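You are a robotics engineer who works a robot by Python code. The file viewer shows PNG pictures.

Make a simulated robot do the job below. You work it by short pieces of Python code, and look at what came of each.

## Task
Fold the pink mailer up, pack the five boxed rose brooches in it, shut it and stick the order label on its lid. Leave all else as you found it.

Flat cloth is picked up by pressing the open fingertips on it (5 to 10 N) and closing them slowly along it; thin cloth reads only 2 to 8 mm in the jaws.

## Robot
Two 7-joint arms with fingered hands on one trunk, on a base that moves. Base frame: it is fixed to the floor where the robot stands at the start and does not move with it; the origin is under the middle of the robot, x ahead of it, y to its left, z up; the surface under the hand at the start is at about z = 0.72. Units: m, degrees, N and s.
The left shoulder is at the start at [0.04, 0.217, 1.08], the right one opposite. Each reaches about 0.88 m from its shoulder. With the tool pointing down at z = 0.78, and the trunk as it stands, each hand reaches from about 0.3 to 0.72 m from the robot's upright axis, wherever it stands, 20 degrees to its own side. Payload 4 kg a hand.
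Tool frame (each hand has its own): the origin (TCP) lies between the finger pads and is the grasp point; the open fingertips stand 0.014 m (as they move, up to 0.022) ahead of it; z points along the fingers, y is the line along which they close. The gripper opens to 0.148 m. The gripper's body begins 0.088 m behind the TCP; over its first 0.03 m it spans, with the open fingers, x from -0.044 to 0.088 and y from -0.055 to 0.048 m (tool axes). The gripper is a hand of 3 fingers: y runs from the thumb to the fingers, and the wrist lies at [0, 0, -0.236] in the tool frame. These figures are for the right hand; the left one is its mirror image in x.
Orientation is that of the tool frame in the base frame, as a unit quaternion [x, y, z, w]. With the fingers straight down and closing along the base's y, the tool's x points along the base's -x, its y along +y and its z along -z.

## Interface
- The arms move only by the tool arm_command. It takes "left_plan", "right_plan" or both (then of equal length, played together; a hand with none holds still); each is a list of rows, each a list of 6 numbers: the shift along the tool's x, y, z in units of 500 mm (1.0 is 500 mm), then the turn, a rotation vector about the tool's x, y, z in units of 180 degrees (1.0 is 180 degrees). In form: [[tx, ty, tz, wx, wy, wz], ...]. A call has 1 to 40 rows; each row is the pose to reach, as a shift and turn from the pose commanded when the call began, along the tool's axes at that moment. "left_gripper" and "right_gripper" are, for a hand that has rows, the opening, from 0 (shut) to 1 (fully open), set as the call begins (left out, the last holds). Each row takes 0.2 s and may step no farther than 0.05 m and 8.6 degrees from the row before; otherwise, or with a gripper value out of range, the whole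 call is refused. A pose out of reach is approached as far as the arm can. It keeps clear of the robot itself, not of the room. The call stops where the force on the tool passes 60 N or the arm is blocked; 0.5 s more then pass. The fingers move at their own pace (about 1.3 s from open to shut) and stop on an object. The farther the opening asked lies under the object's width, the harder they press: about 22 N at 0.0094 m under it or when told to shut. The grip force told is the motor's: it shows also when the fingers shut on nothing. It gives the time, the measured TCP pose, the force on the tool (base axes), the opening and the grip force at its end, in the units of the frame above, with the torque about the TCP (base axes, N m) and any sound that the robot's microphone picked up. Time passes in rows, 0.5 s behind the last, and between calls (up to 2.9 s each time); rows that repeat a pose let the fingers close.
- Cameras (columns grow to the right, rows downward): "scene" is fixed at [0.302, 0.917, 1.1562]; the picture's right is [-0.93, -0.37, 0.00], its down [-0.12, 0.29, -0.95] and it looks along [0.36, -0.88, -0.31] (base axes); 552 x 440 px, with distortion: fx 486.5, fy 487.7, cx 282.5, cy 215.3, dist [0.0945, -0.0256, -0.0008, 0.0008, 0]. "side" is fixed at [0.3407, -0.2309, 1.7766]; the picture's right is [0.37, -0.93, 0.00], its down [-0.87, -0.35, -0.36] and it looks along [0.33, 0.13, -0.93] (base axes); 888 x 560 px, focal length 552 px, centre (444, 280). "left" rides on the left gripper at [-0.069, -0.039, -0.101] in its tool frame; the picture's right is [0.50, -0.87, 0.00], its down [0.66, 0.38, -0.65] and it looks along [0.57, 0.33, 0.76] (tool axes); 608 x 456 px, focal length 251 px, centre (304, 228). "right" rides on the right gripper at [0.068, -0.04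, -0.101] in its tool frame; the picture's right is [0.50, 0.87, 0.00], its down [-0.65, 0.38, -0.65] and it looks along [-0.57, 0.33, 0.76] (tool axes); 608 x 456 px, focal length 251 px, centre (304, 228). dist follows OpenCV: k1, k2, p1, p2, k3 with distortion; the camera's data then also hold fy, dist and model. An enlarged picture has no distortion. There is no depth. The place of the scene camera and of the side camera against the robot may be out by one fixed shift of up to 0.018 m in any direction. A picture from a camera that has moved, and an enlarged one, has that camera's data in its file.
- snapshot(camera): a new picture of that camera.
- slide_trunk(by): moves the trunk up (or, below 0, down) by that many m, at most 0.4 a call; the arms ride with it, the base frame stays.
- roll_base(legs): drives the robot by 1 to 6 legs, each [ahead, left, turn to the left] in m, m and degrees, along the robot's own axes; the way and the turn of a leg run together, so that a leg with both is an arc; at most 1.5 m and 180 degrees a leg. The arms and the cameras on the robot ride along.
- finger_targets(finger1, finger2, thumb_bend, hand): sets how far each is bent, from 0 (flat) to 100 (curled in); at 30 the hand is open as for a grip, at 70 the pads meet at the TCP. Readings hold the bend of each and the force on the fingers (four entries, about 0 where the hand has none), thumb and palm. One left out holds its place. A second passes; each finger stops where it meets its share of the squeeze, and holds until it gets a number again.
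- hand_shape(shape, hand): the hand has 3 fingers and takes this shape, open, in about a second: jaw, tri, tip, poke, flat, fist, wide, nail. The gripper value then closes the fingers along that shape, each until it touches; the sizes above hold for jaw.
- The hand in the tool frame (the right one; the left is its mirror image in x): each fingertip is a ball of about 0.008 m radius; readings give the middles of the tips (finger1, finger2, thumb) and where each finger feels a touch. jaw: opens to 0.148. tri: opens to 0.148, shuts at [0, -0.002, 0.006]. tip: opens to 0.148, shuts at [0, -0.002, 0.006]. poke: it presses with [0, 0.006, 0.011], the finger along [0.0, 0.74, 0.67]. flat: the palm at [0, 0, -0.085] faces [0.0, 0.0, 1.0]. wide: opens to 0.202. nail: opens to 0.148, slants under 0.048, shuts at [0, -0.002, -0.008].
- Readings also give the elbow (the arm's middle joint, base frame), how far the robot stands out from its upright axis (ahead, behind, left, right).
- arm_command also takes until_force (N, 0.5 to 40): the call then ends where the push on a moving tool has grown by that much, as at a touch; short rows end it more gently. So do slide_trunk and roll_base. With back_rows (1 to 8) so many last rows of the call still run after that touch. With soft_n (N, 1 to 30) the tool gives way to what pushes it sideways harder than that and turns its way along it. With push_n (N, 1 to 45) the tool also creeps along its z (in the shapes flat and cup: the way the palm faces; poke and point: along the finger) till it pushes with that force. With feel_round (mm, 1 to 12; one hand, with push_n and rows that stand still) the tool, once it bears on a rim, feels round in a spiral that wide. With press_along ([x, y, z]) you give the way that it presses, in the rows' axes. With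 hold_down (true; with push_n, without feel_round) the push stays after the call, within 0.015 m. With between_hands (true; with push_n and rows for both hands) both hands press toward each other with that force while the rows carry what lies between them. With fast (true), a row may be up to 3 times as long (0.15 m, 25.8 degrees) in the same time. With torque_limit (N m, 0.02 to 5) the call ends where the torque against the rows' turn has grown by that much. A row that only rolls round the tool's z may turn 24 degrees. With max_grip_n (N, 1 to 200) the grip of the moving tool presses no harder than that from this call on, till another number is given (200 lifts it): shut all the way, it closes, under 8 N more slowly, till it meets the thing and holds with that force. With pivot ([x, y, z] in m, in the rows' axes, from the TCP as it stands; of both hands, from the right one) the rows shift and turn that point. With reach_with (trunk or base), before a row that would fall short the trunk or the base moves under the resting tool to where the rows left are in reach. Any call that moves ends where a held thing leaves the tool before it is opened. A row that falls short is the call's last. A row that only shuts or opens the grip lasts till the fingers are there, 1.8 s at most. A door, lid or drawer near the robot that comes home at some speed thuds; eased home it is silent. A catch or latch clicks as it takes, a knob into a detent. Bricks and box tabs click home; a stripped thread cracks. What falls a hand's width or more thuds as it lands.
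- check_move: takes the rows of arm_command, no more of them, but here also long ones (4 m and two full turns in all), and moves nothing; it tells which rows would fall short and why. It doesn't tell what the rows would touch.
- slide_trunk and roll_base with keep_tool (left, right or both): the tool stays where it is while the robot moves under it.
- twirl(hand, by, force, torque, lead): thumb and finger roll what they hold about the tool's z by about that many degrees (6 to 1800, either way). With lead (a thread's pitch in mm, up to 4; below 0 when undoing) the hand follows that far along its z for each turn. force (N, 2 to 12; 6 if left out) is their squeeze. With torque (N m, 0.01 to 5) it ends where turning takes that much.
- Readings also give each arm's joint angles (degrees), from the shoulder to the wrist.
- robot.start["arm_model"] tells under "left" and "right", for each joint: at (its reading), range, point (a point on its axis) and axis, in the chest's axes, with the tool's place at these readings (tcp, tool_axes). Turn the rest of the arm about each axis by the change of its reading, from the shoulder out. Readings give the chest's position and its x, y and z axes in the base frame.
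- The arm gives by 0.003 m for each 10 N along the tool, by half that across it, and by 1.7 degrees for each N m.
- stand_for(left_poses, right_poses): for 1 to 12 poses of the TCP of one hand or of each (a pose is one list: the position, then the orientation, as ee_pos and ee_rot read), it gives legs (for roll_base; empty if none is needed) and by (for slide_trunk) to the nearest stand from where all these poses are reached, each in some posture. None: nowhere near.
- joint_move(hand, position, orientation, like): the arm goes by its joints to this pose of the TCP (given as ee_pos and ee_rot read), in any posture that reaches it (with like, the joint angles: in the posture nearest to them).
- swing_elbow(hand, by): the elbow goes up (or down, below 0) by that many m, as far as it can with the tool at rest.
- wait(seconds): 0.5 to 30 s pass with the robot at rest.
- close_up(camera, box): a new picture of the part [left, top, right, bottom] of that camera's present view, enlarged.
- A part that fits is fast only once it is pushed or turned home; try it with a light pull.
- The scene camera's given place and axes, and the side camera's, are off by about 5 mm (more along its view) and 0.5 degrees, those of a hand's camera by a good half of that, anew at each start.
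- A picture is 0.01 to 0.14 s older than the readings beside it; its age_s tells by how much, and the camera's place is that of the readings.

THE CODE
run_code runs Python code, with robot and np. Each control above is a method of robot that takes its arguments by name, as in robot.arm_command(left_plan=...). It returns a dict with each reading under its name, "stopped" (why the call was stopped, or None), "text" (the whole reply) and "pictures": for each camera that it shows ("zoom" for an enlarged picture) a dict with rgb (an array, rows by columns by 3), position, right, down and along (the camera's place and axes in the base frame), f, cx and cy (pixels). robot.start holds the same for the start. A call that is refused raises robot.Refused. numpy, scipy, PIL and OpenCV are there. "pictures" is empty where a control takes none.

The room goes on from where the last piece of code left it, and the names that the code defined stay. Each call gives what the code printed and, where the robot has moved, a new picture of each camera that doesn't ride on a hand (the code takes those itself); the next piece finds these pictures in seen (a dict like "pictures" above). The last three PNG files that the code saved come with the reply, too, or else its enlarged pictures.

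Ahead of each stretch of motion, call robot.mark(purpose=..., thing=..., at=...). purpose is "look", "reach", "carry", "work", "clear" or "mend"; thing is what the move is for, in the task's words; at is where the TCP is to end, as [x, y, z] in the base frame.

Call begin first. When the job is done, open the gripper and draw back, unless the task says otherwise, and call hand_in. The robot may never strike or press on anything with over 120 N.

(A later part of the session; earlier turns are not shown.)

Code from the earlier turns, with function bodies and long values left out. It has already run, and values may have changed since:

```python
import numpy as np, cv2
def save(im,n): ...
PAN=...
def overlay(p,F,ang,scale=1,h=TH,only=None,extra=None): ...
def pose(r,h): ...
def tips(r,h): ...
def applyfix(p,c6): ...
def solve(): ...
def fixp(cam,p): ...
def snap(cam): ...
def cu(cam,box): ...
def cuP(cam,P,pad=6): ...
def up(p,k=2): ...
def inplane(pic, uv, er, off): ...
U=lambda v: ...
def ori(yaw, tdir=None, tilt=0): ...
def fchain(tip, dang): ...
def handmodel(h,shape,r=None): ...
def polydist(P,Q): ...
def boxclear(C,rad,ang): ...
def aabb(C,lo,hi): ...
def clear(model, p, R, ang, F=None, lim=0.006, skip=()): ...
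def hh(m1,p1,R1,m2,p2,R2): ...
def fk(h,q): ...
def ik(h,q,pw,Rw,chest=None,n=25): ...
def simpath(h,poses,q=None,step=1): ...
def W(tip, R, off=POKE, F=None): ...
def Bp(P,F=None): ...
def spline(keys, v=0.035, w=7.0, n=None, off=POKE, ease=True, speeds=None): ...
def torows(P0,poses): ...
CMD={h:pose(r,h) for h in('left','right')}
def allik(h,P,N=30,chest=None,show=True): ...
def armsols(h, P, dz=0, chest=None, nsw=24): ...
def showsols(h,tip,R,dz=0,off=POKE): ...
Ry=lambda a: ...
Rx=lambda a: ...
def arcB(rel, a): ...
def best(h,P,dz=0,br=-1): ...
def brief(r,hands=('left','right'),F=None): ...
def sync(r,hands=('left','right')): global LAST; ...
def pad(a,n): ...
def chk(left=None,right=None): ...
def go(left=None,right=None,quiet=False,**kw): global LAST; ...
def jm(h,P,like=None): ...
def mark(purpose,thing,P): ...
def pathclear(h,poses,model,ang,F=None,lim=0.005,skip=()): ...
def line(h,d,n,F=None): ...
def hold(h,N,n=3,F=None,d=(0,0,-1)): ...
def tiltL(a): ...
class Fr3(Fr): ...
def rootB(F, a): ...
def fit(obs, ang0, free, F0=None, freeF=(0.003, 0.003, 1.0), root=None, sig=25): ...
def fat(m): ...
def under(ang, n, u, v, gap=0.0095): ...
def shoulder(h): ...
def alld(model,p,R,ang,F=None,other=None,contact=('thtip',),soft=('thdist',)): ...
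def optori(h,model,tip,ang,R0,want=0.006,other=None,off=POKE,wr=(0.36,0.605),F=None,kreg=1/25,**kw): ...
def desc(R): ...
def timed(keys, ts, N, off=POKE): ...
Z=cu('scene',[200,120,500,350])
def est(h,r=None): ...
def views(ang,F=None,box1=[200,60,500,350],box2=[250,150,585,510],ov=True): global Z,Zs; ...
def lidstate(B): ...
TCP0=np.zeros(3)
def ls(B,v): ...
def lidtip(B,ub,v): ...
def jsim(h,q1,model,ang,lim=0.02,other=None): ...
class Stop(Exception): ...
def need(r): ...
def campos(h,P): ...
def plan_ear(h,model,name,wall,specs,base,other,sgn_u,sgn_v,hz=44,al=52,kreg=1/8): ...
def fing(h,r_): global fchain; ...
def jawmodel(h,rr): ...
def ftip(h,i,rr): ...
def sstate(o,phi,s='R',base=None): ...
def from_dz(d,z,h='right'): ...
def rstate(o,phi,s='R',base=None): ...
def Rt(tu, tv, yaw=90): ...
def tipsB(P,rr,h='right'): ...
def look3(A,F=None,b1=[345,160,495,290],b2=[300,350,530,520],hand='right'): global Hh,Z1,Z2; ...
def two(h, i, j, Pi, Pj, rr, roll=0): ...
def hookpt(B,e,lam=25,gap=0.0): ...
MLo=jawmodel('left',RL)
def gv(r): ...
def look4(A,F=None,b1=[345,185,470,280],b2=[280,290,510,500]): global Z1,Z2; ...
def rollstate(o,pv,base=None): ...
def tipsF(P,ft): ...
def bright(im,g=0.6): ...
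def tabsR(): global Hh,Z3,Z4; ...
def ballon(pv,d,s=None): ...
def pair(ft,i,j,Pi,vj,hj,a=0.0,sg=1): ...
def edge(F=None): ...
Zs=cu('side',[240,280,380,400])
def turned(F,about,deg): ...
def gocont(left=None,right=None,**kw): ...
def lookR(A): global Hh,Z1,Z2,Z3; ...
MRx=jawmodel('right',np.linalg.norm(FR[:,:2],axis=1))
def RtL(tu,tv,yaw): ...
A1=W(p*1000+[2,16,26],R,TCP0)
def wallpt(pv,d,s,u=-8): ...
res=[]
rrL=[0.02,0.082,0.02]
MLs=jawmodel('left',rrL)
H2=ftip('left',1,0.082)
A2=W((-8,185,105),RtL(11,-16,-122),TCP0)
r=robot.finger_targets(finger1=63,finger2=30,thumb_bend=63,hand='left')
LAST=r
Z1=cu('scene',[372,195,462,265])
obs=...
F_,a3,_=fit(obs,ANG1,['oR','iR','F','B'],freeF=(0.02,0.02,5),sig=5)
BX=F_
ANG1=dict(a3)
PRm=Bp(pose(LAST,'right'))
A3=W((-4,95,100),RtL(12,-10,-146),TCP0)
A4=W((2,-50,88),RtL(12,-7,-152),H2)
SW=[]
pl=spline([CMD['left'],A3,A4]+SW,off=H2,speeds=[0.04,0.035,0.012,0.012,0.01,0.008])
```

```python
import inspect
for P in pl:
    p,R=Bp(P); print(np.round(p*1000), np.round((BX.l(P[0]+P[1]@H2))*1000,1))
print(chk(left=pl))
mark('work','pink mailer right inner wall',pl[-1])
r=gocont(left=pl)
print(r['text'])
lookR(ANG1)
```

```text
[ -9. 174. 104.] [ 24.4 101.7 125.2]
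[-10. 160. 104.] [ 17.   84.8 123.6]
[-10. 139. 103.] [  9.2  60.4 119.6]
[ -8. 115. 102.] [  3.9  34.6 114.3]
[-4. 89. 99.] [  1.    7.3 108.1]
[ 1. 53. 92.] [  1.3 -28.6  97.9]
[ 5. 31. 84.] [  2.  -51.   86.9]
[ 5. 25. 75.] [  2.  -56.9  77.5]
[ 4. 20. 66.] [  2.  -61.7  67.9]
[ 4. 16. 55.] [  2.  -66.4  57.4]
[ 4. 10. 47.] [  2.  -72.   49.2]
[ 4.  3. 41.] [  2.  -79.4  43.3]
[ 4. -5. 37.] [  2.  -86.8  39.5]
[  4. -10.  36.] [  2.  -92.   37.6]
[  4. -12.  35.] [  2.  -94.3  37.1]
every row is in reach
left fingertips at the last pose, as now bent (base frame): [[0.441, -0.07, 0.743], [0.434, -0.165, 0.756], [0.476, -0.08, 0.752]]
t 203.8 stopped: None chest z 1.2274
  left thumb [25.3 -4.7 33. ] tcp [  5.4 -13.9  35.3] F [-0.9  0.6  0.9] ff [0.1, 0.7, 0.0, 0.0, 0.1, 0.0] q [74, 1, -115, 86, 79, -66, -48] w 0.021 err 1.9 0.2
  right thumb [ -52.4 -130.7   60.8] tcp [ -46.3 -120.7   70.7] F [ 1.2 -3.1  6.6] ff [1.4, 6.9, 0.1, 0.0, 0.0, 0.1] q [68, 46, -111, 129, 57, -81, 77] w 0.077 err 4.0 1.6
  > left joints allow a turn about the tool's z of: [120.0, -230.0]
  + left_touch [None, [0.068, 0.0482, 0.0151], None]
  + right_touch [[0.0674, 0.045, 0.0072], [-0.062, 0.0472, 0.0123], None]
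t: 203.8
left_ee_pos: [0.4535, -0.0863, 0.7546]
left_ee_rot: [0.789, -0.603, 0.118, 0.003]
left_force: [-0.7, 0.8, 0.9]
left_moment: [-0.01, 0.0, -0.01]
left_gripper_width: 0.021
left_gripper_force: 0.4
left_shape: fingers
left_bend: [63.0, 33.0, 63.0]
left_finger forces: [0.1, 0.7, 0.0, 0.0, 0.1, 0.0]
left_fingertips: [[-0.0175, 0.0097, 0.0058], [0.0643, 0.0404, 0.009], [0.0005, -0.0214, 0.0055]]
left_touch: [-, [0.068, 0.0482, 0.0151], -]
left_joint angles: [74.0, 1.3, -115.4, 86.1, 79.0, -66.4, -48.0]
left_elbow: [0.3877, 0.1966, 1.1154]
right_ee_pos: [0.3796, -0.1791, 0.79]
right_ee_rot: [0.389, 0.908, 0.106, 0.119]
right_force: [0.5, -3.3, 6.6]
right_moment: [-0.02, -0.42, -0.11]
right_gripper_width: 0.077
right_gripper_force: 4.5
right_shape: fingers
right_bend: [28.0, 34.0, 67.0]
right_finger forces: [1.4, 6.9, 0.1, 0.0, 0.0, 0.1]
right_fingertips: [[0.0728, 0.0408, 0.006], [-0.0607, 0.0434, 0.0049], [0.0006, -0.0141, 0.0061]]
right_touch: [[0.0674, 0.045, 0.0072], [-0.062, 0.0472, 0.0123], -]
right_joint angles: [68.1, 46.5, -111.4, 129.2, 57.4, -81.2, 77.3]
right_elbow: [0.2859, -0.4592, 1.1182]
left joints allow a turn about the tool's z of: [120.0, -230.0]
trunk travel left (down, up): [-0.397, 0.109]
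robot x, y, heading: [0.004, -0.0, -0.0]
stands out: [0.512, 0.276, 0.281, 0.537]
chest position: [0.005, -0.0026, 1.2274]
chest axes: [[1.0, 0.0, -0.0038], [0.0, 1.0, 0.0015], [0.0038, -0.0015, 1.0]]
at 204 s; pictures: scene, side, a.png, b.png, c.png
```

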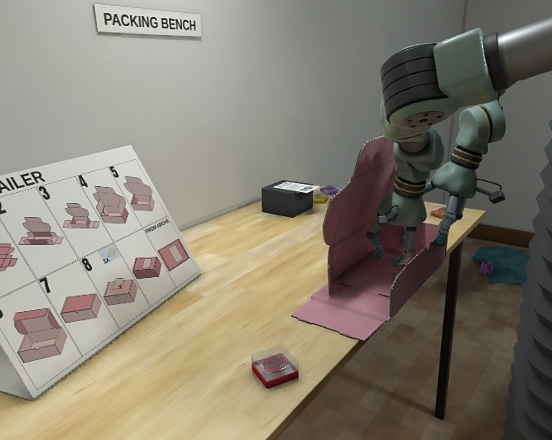

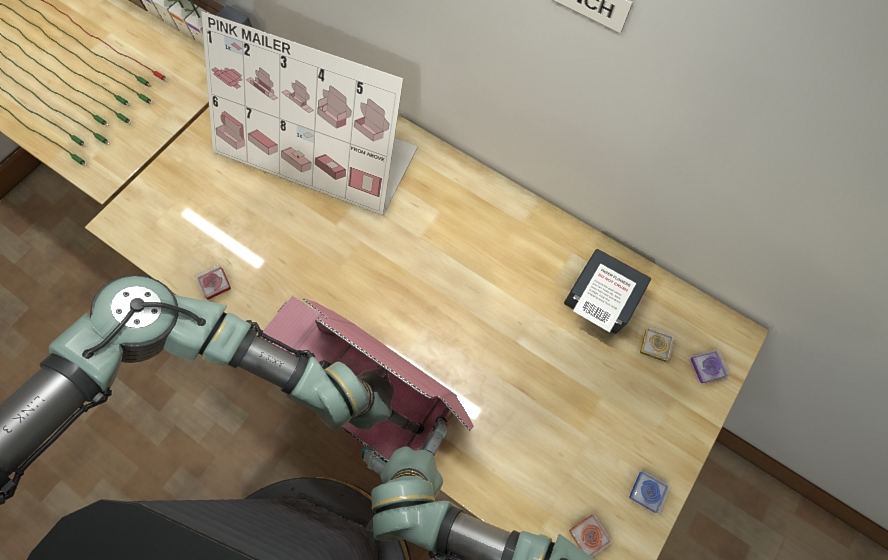

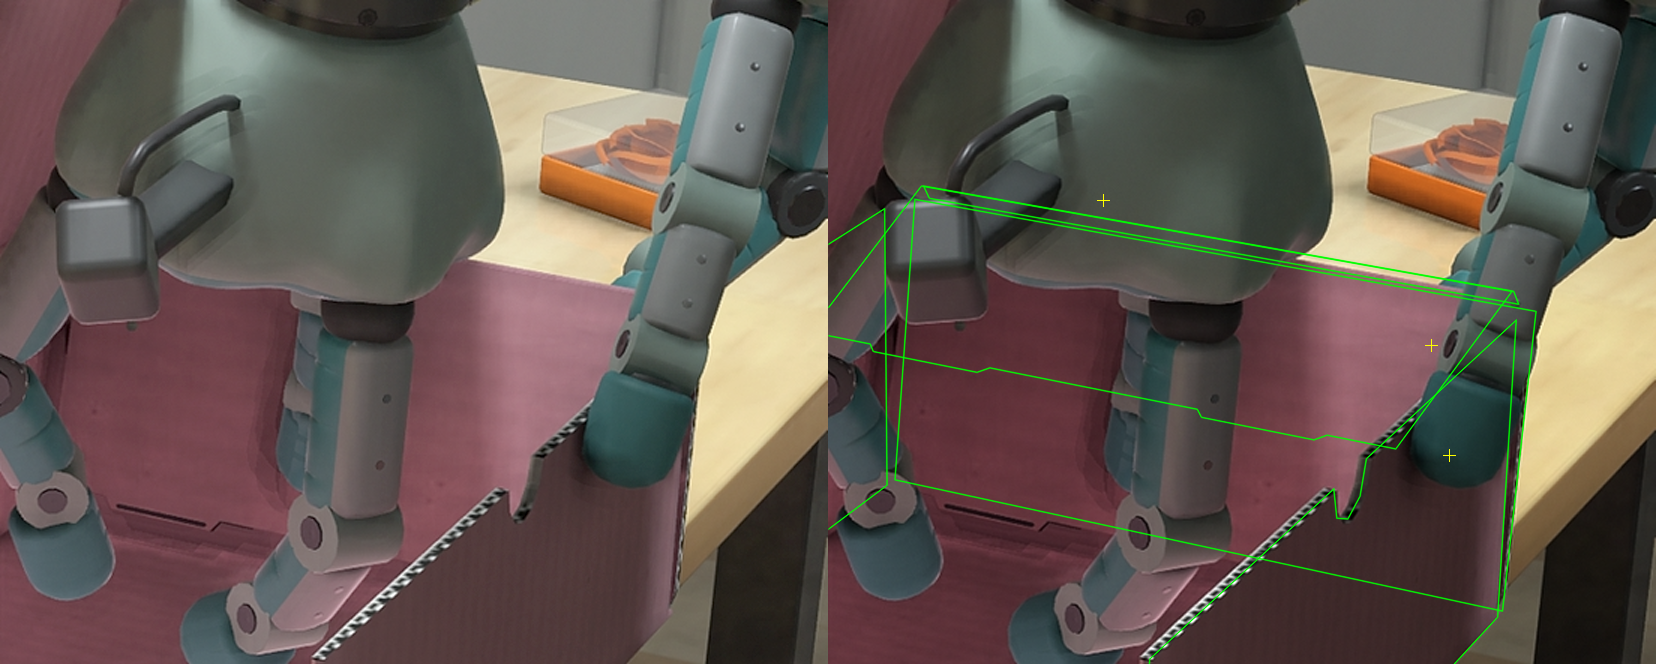

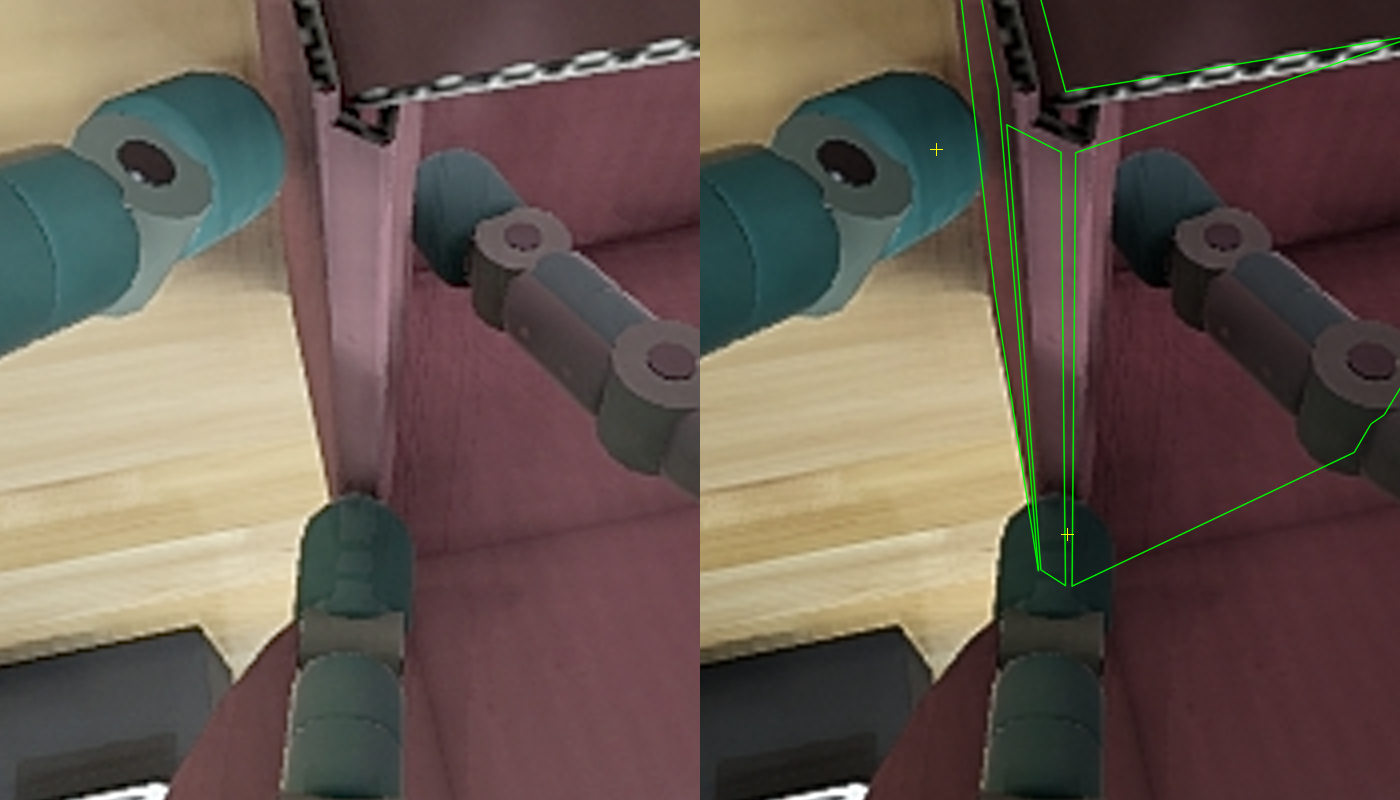

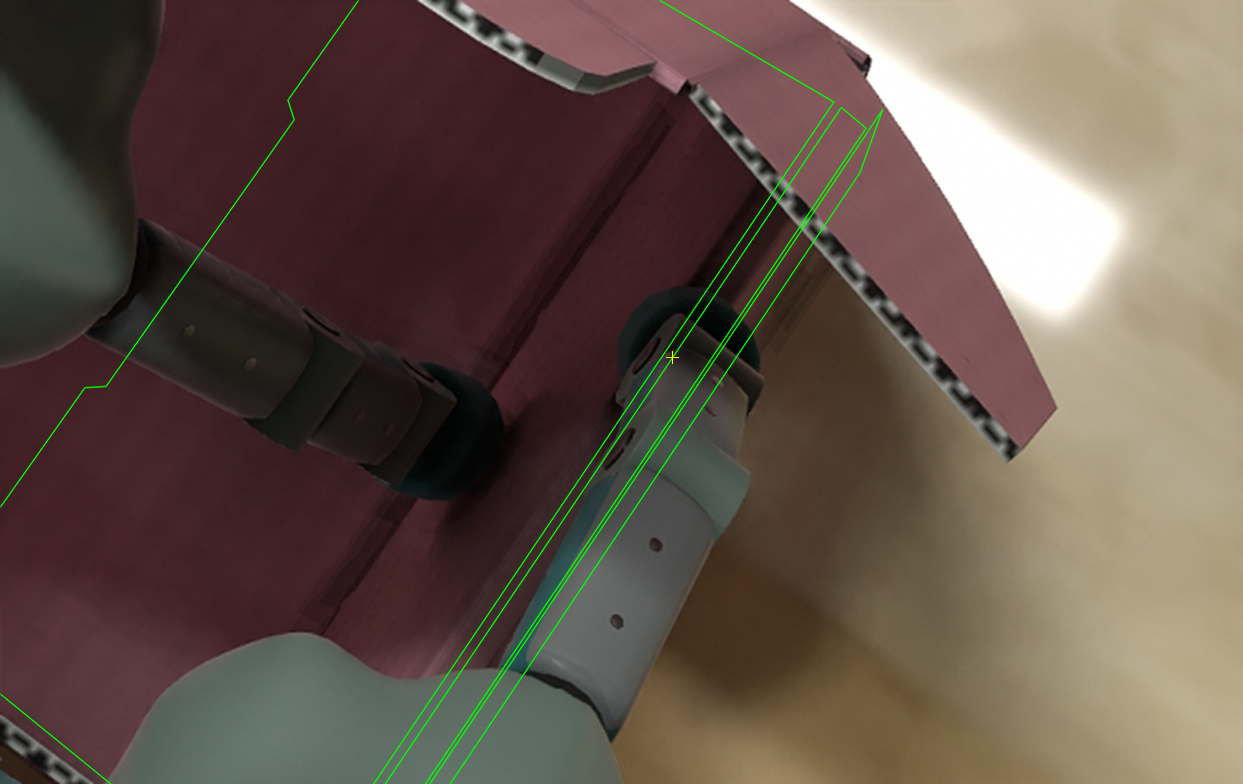

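```python
print(np.round([BX.l(t)*1000 for t in tips(LAST,'left')],1)); print(np.round([BX.l(t)*1000 for t in tips(LAST,'right')],1))
print(PAN)
HL=snap('left')
save(bright(up(HL,2),0.6),'a.png')
Z1=cu('scene',[372,235,412,270]); save(bright(up(Z1,1.5),0.6),'b.png')
```

```text
[[ -9.7  -3.8  25. ]
 [  1.  -90.2  33.2]
 [ 25.3  -4.7  33. ]]
[[ -82.9  -45.5   66.9]
 [  26.8 -119.1   86.5]
 [ -52.4 -130.7   60.8]]
{'base': (None, None, None, [(76.3, 120), (-76.3, 120), (-76.3, -120), (76.3, -120)]), 'F': ('base', (-76.3, 0), (0, 1, 0), [(-76.3, 117), (-150.6, 117), (-150.6, 10.5), (-143, 7.5), (-140.3, 0), (-143, -7.5), (-150.6, -10.5), (-150.6, -117), (-76.3, -117)]), 'B': ('base', (76.3, 0), (0, -1, 0), [(76.3, 117), (150, 117), (150, -117), (76.3, -117)]), 'lid': ('B', (150, 0), (0, -1, 0), [(150, 108.7), (298.5, 108.7), (298.5, -108.7), (150, -108.7)]), 'tuck': ('lid', (298.5, 0), (0, -1, 0), [(298.5, 104), (345, 104), (355, 102), (363, 95), (366.5, 84), (366.5, -84), (363, -95), (355, -102), (345, -104), (298.5, -104)]), 'eBL': ('B', (0, 117), (1, 0, 0), [(79.3, 117), (79.3, 184), (83, 188.3), (132.7, 188.3), (145.3, 164), (148.5, 117)]), 'eFL': ('F', (0, 117), (1, 0, 0), [(-79.3, 117), (-79.3, 184), (-83, 188.3), (-132.7, 188.3), (-145.3, 164), (-148.5, 117)]), 'oL': ('base', (0, 120), (1, 0, 0), [(77.6, 120), (77.6, 195), (-77.6, 195), (-77.6, 120)]), 'sL': ('oL', (0, 195), (1, 0, 0), [(73.6, 195), (73.4, 201.5), (-73.4, 201.5), (-73.6, 195)]), 'iL': ('sL', (0, 201.5), (1, 0, 0), [(73.4, 201.5), (70.5, 273.8), (55, 273.8), (53, 276.6), (27, 276.6), (25, 273.8), (-25, 273.8), (-27, 276.6), (-53, 276.6), (-55, 273.8), (-70.5, 273.8), (-73.4, 201.5)]), 'fL': ('lid', (0, 108.7), (1, 0, 0), [(153, 108.7), (154.5, 119), (159, 129), (168, 141), (182, 152.5), (198, 163.5),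 (215, 174), (268.7, 174), (292, 108.7)]), 'eBR': ('B', (0, -117), (-1, 0, 0), [(79.3, -117), (79.3, -184), (83, -188.3), (132.7, -188.3), (145.3, -164), (148.5, -117)]), 'eFR': ('F', (0, -117), (-1, 0, 0), [(-79.3, -117), (-79.3, -184), (-83, -188.3), (-132.7, -188.3), (-145.3, -164), (-148.5, -117)]), 'oR': ('base', (0, -120), (-1, 0, 0), [(77.6, -120), (77.6, -195), (-77.6, -195), (-77.6, -120)]), 'sR': ('oR', (0, -195), (-1, 0, 0), [(73.6, -195), (73.4, -201.5), (-73.4, -201.5), (-73.6, -195)]), 'iR': ('sR', (0, -201.5), (-1, 0, 0), [(73.4, -201.5), (70.5, -273.8), (55, -273.8), (53, -276.6), (27, -276.6), (25, -273.8), (-25, -273.8), (-27, -276.6), (-53, -276.6), (-55, -273.8), (-70.5, -273.8), (-73.4, -201.5)]), 'fR': ('lid', (0, -108.7), (-1, 0, 0), [(153, -108.7), (154.5, -119), (159, -129), (168, -141), (182, -152.5), (198, -163.5), (215, -174), (268.7, -174), (292, -108.7)])}
at 204 s; pictures: a.png, b.png
```

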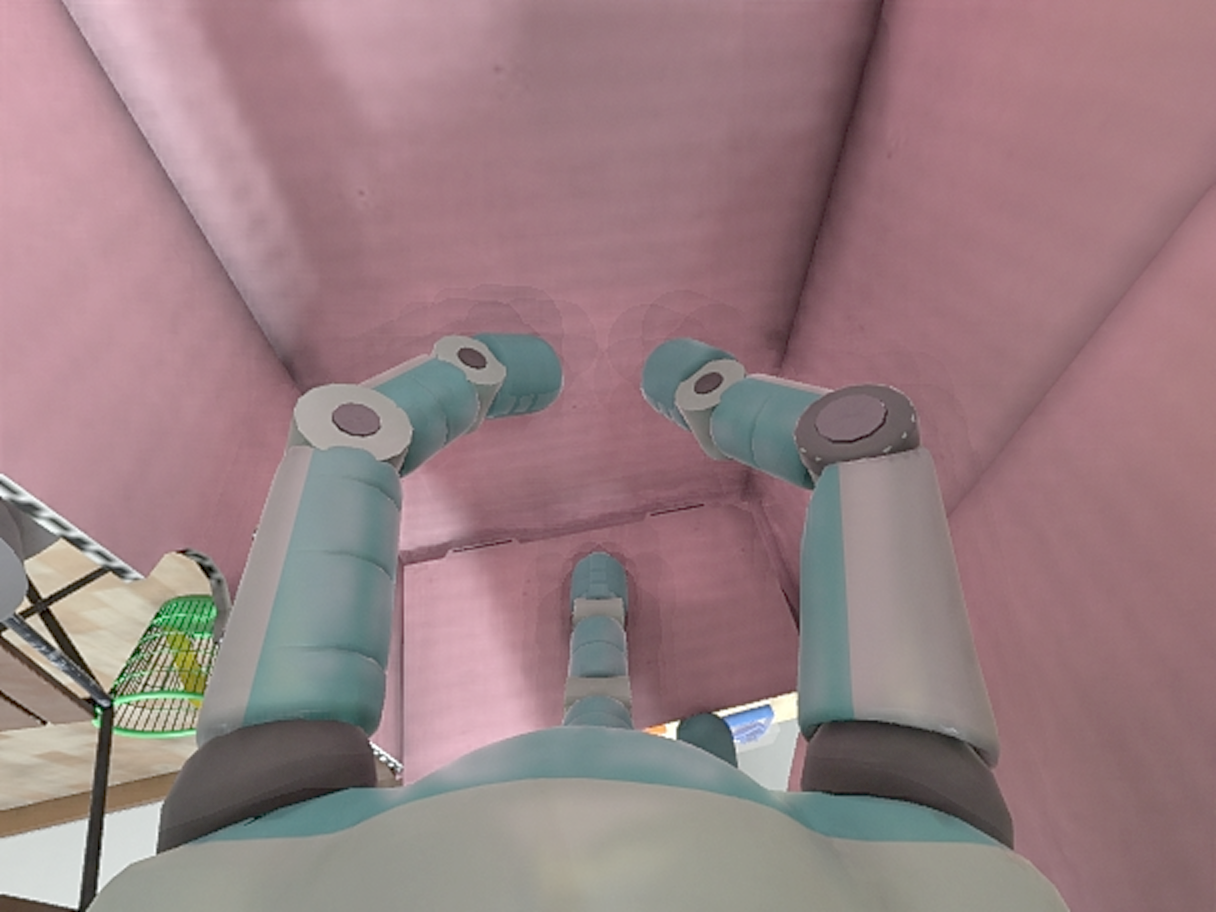

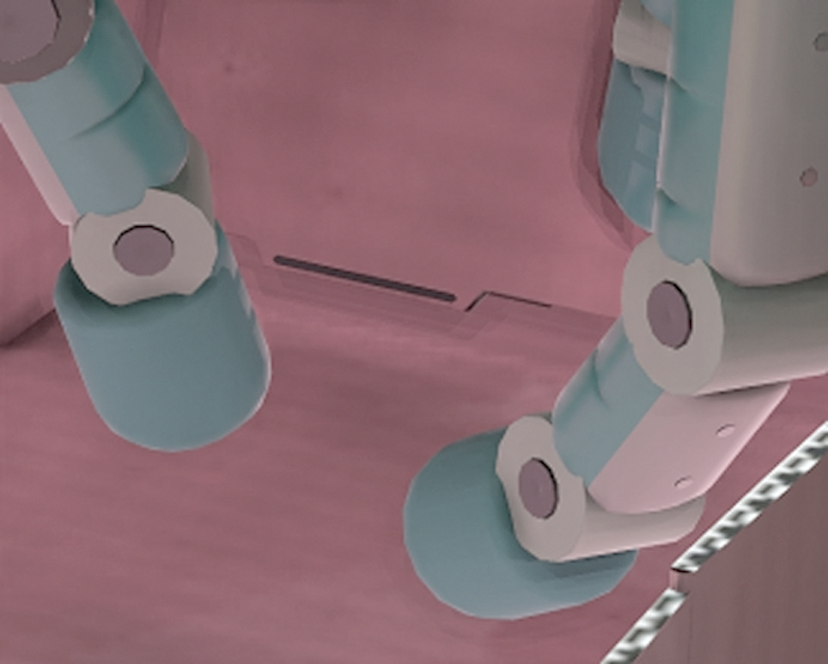

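```python
L=line('left',(0,-15,-1),5); Rr=line('right',(0,1,-2.5),5)
mark('work','pink mailer right inner wall',L[-1])
r=gocont(left=L+[L[-1]],right=Rr+[Rr[-1]])
print([l for l in r['text'].split('\n') if 'sound' in l.lower() or 'click' in l.lower() or 'heard' in l.lower()])
print(np.round([BX.l(t)*1000 for t in tips(LAST,'left')],1)); print(np.round([BX.l(t)*1000 for t in tips(LAST,'right')],1))
Hh=cu('right',[220,140,440,360]); Z4=cu('left',[190,230,420,400])
save(np.hstack([bright(up(Hh,1.6),0.7)]),'a.png'); save(bright(up(Z4,1.8),0.6),'b.png')
```

```text
t 205.8 stopped: None chest z 1.2274
  left thumb [ 26.9 -15.6  31.1] tcp [  6.9 -24.9  33.4] F [1.6 5.  1. ] ff [0.0, 4.9, 0.1, 0.0, 0.0, 0.0] q [74, -1, -115, 84, 80, -67, -48] w 0.021 err 3.4 0.4
  right thumb [ -51.4 -131.5   61.6] tcp [ -45.4 -121.5   71.5] F [-1.8 -4.7  9.3] ff [2.1, 9.1, 0.0, 0.0, 0.1, 0.0] q [68, 46, -111, 129, 57, -81, 77] w 0.0767 err 7.5 1.8
  > left joints allow a turn about the tool's z of: [120.0, -230.0]
  > right joints allow a turn about the tool's z of: [110.0, -270.0]
  + left_touch [None, [0.0759, 0.0413, 0.0062], None]
  + right_touch [[0.0683, 0.0444, 0.0066], [-0.0618, 0.0472, 0.0115], None]
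[]
[[  -8.2  -14.8   23.2]
 [   5.4 -104.3   34.9]
 [  26.9  -15.6   31.1]]
[[ -82.   -46.4   67.6]
 [  26.2 -120.6   87. ]
 [ -51.4 -131.5   61.6]]
at 206 s; pictures: scene, side, a.png, b.png
```

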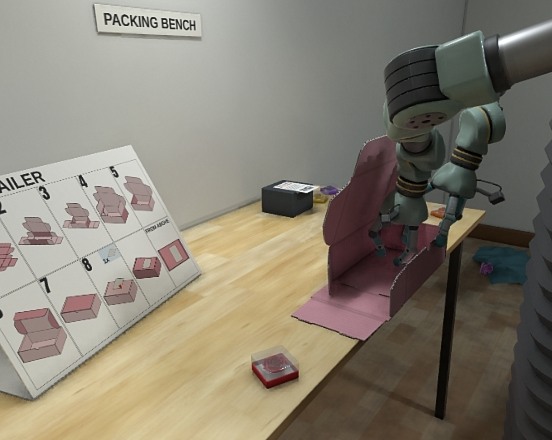

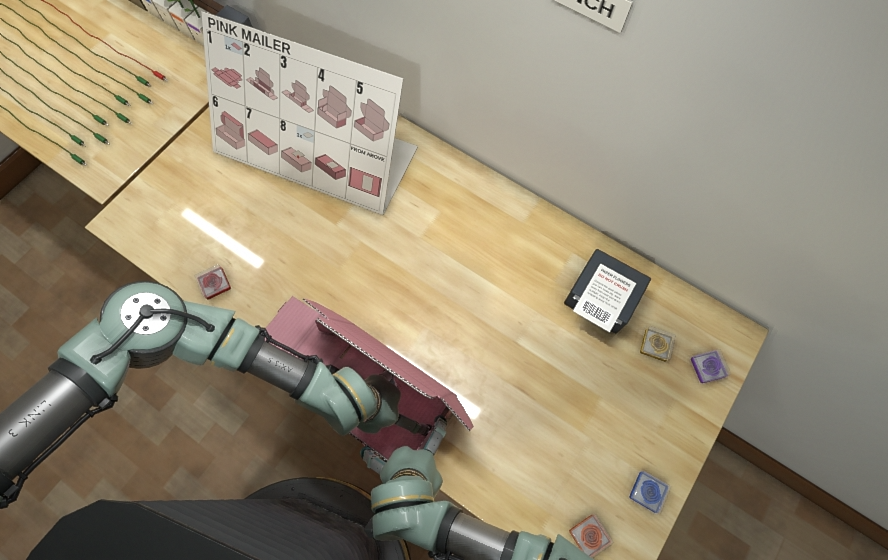

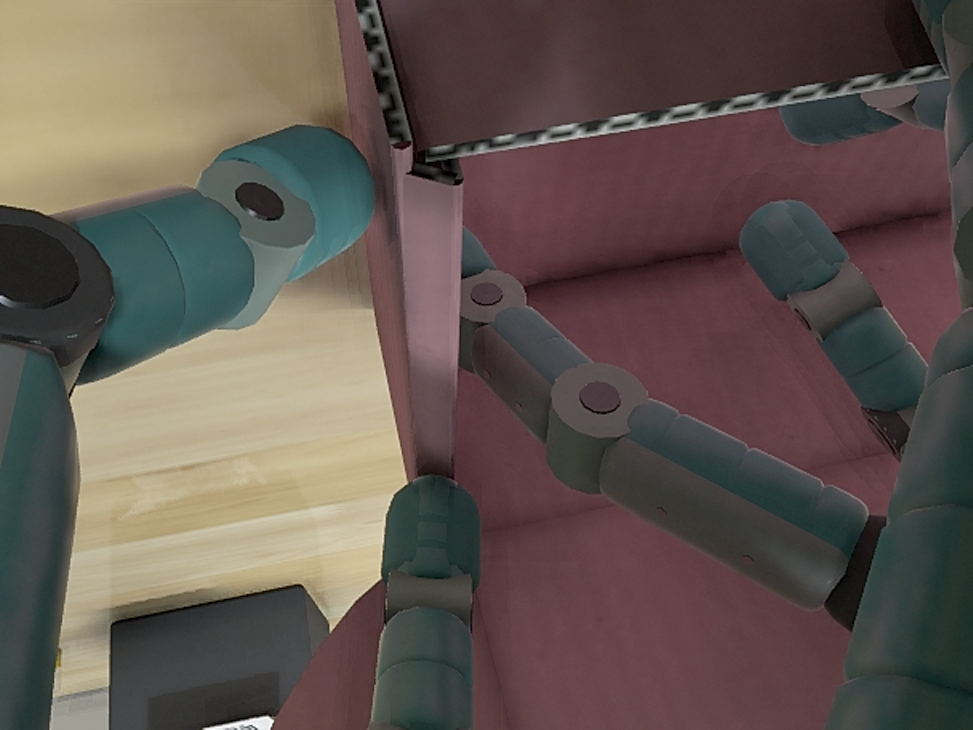

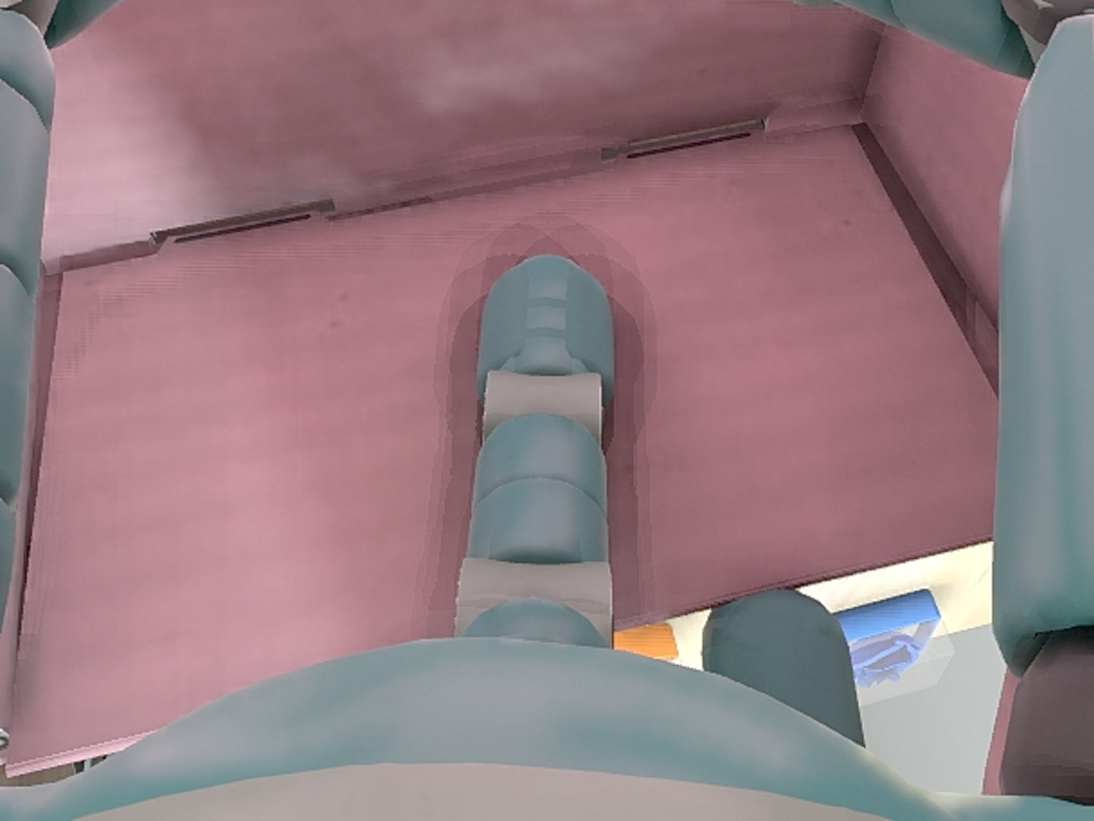

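```python
p,R=pose(LAST,'right'); t=np.array(LAST['right_fingertips'][1]); c=np.array(LAST['right_touch'][1])
print('ball',BX.l(p+R@t)*1000,'touch',BX.l(p+R@c)*1000, BX.R.T@R@(c-t)*1000)
Hh=cu('right',[290,160,350,205]); Z3=cu('side',[415,405,465,455]); Hh2=cu('right',[290,250,350,310])
save(bright(up(Hh,1.6),0.6),'a.png'); save(bright(up(Z3,1.4),0.7),'b.png');save(bright(up(Hh2,1.4),0.6),'c.png')
print(Hh['rgb'].shape)
```

```text
ball [  26.16059652 -120.55617016   87.01752265] touch [  32.28215358 -116.33042652   82.65751922] [ 6.12155706  4.22574364 -4.36000342]
(456, 608, 3)
at 206 s; pictures: a.png, b.png, c.png
```

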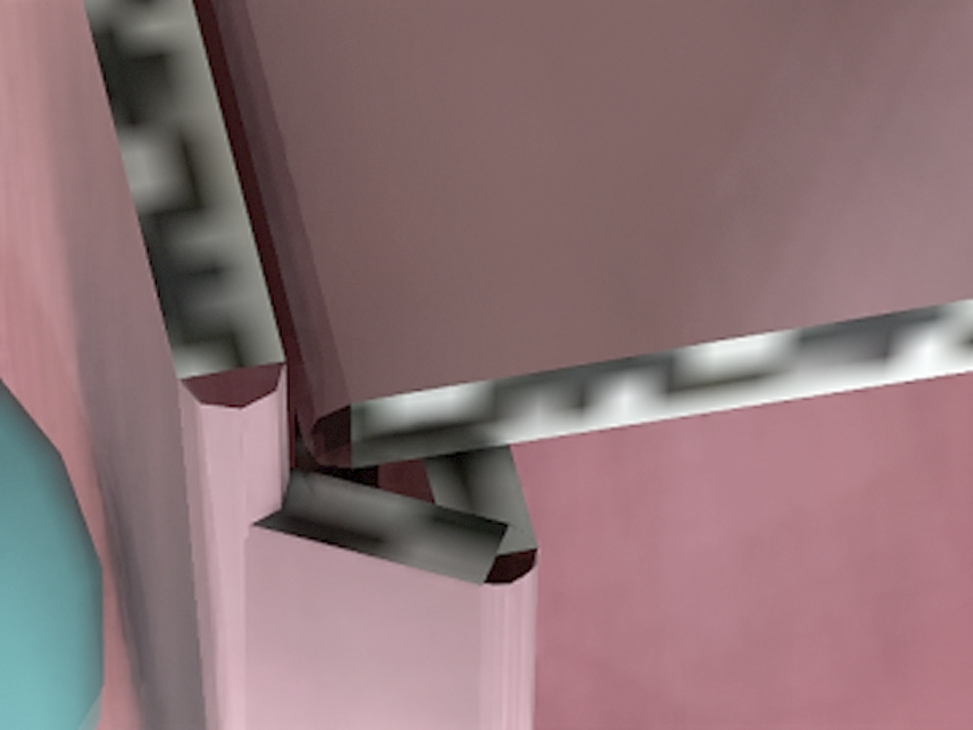

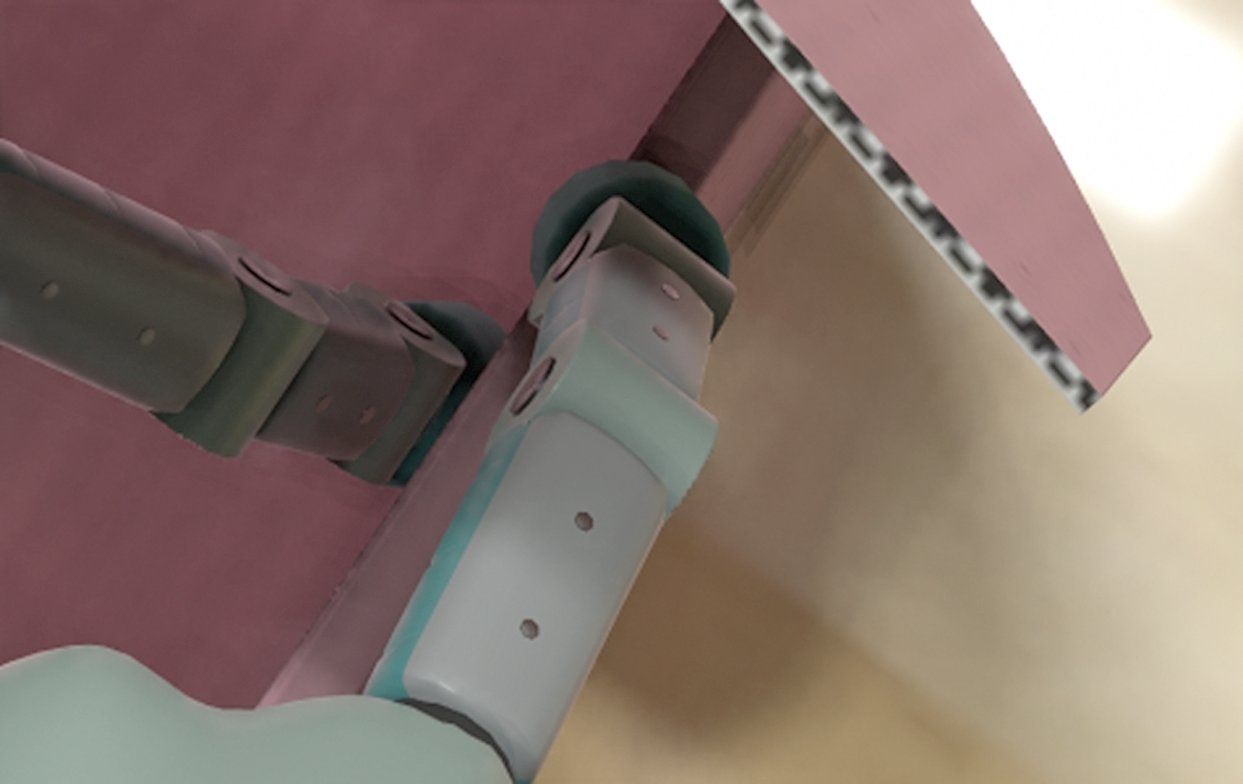

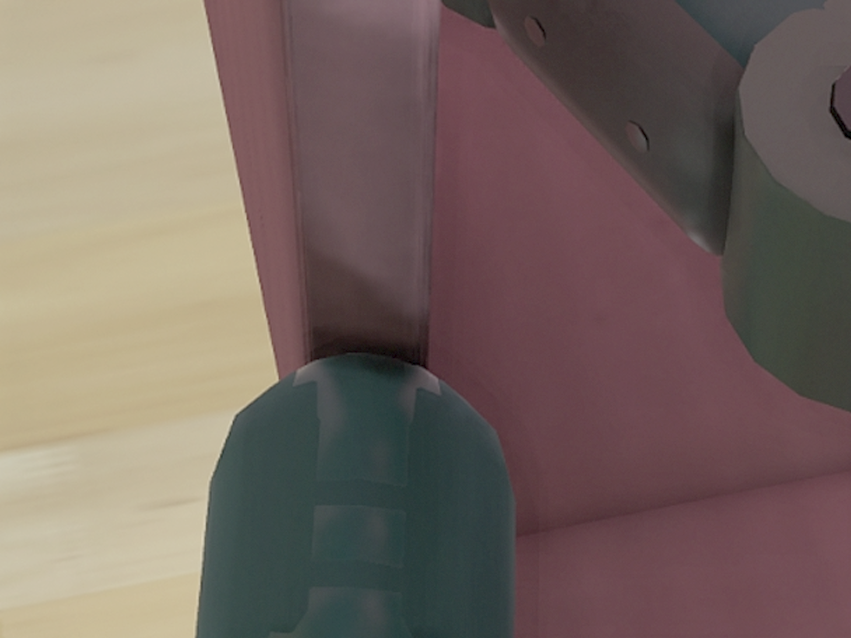

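```python
Rr=line('right',(0,2,-6),4)
mark('work','pink mailer right inner wall',Rr[-1])
r=gocont(right=Rr+[Rr[-1]])
print(np.round([BX.l(t)*1000 for t in tips(LAST,'left')],1)); print(np.round([BX.l(t)*1000 for t in tips(LAST,'right')],1))
Hh=cu('right',[220,140,440,360]); Z4=cu('left',[190,230,420,400]); Hh1=cu('right',[290,155,360,210])
save(np.hstack([bright(up(Hh,1.4),0.7),bright(up(Hh1,1.4),0.7)]),'a.png'); save(bright(up(Z4,1.8),0.6),'b.png')
```

```text
t 207.4 stopped: None chest z 1.2279
  left thumb [ 28.3 -16.1  32.8] tcp [  8.4 -25.5  35. ] F [3.6 7.3 0.4] ff [0.0, 7.2, 0.0, 0.0, 0.0, 0.0] q [73, -1, -115, 84, 80, -67, -48] w 0.021 err 4.4 0.7
  right thumb [ -51.2 -128.5   59.8] tcp [ -46.1 -119.4   69. ] F [-5.5 -7.4 15.8] ff [1.5, 15.9, 0.1, 0.1, 1.3, 0.1] q [67, 46, -111, 129, 55, -82, 79] w 0.0756 err 0.0 0.0
  > right joints allow a turn about the tool's z of: [110.0, -270.0]
  + left_touch [None, [0.0749, 0.0471, 0.0068], None]
  + right_touch [[0.0669, 0.0435, 0.0081], [-0.0642, 0.0471, 0.0108], [0.0039, -0.0085, 0.0074]]
[[  -6.7  -15.5   24.8]
 [   4.3 -105.6   35.4]
 [  28.3  -16.1   32.8]]
[[ -81.9  -43.9   64.6]
 [  27.2 -120.    87. ]
 [ -51.2 -128.5   59.8]]
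at 207 s; pictures: scene, side, a.png, b.png
```

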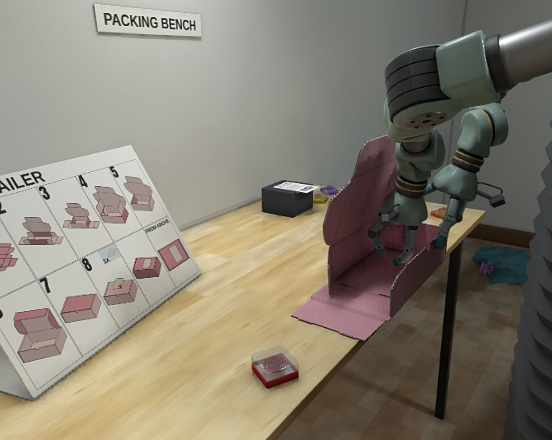

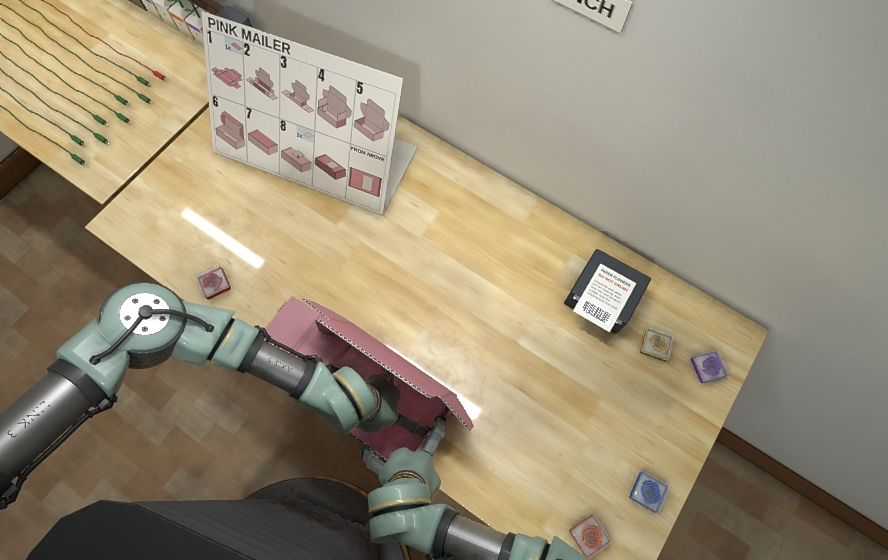

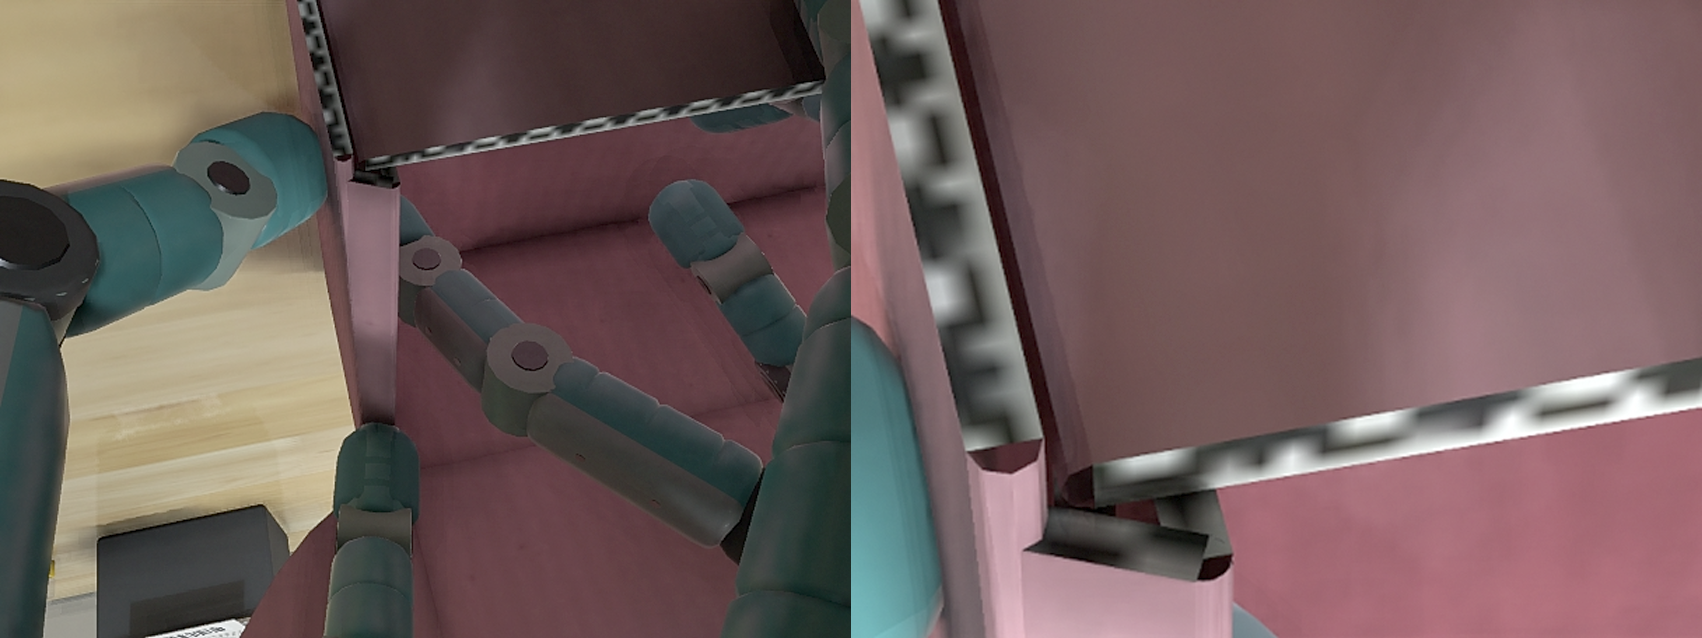

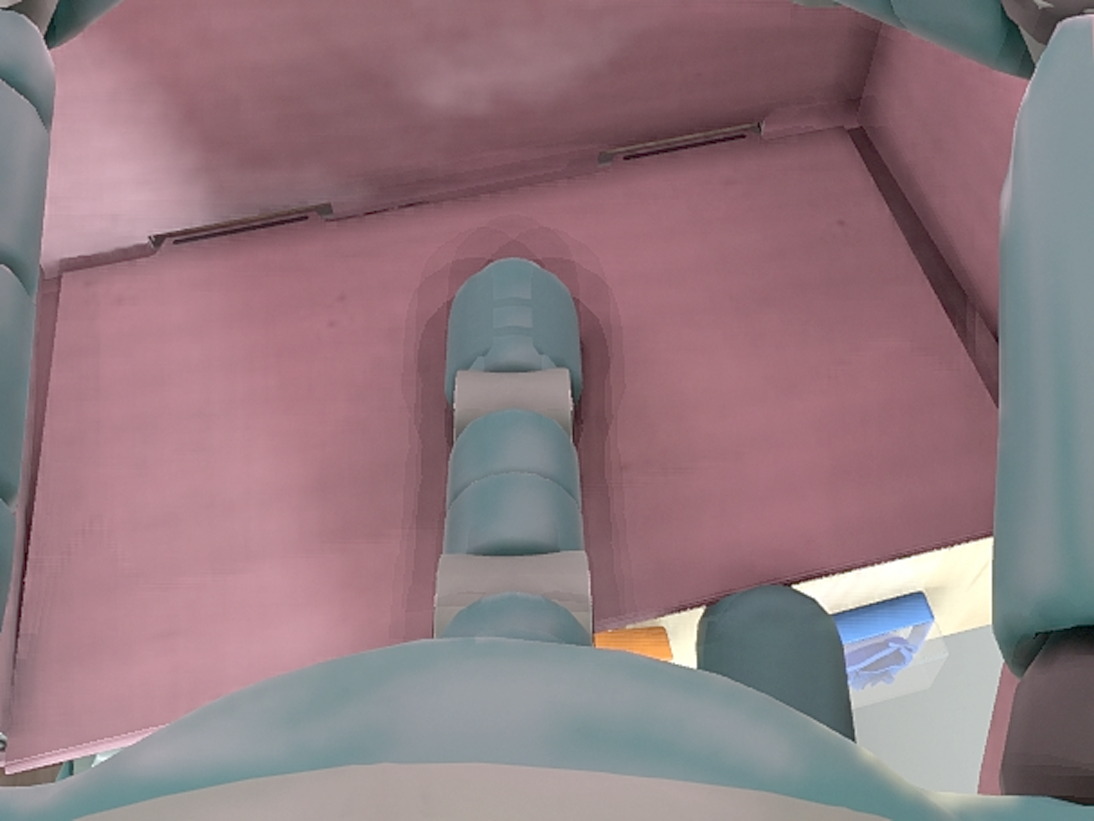

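```python
CMD['right']=Rr[-1]
L=line('left',(0,0,-6),4); Rr=line('right',(0,1,-3),4)
mark('work','pink mailer right inner wall',L[-1])
r=gocont(left=L+[L[-1]],right=Rr+[Rr[-1]]); CMD['right']=Rr[-1] if not r['stopped'] else CMD['right']; CMD['left']=L[-1] if not r['stopped'] else CMD['left']
print(np.round([BX.l(t)*1000 for t in tips(LAST,'left')],1)); print(np.round([BX.l(t)*1000 for t in tips(LAST,'right')],1))
Hh=cu('right',[220,140,440,360]); Z4=cu('left',[190,230,420,400]); Hh1=cu('right',[290,155,360,210])
save(np.hstack([bright(up(Hh,1.4),0.7),bright(up(Hh1,1.4),0.7)]),'a.png'); save(bright(up(Z4,1.8),0.6),'b.png')
```

```text
t 209.1 stopped: None chest z 1.2277
  left thumb [ 27.7 -15.7  26.4] tcp [  7.8 -25.   28.6] F [1.4 6.4 0.6] ff [0.0, 5.9, 0.1, 0.0, 0.1, 0.0] q [73, -1, -115, 83, 79, -66, -48] w 0.021 err 4.0 0.6
  right thumb [ -50.5 -127.6   58. ] tcp [ -45.4 -117.7   67.5] F [-5.7 -7.9 17.9] ff [1.1, 17.4, 0.2, 0.0, 2.3, 0.0] q [66, 46, -111, 129, 54, -82, 79] w 0.0757 err 0.0 0.0
  > left joints allow a turn about the tool's z of: [120.0, -230.0]
  > right joints allow a turn about the tool's z of: [110.0, -270.0]
  + left_touch [None, [0.0739, 0.0486, 0.0072], None]
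  + right_touch [[0.0671, 0.0434, 0.0076], [-0.065, 0.0479, 0.0114], [0.0032, -0.0095, 0.0082]]
[[  -7.3  -15.    18.3]
 [   1.1 -105.4   29.5]
 [  27.7  -15.7   26.4]]
[[ -81.2  -42.3   62.9]
 [  28.7 -117.5   86.8]
 [ -50.5 -127.6   58. ]]
at 209 s; pictures: scene, side, a.png, b.png
```

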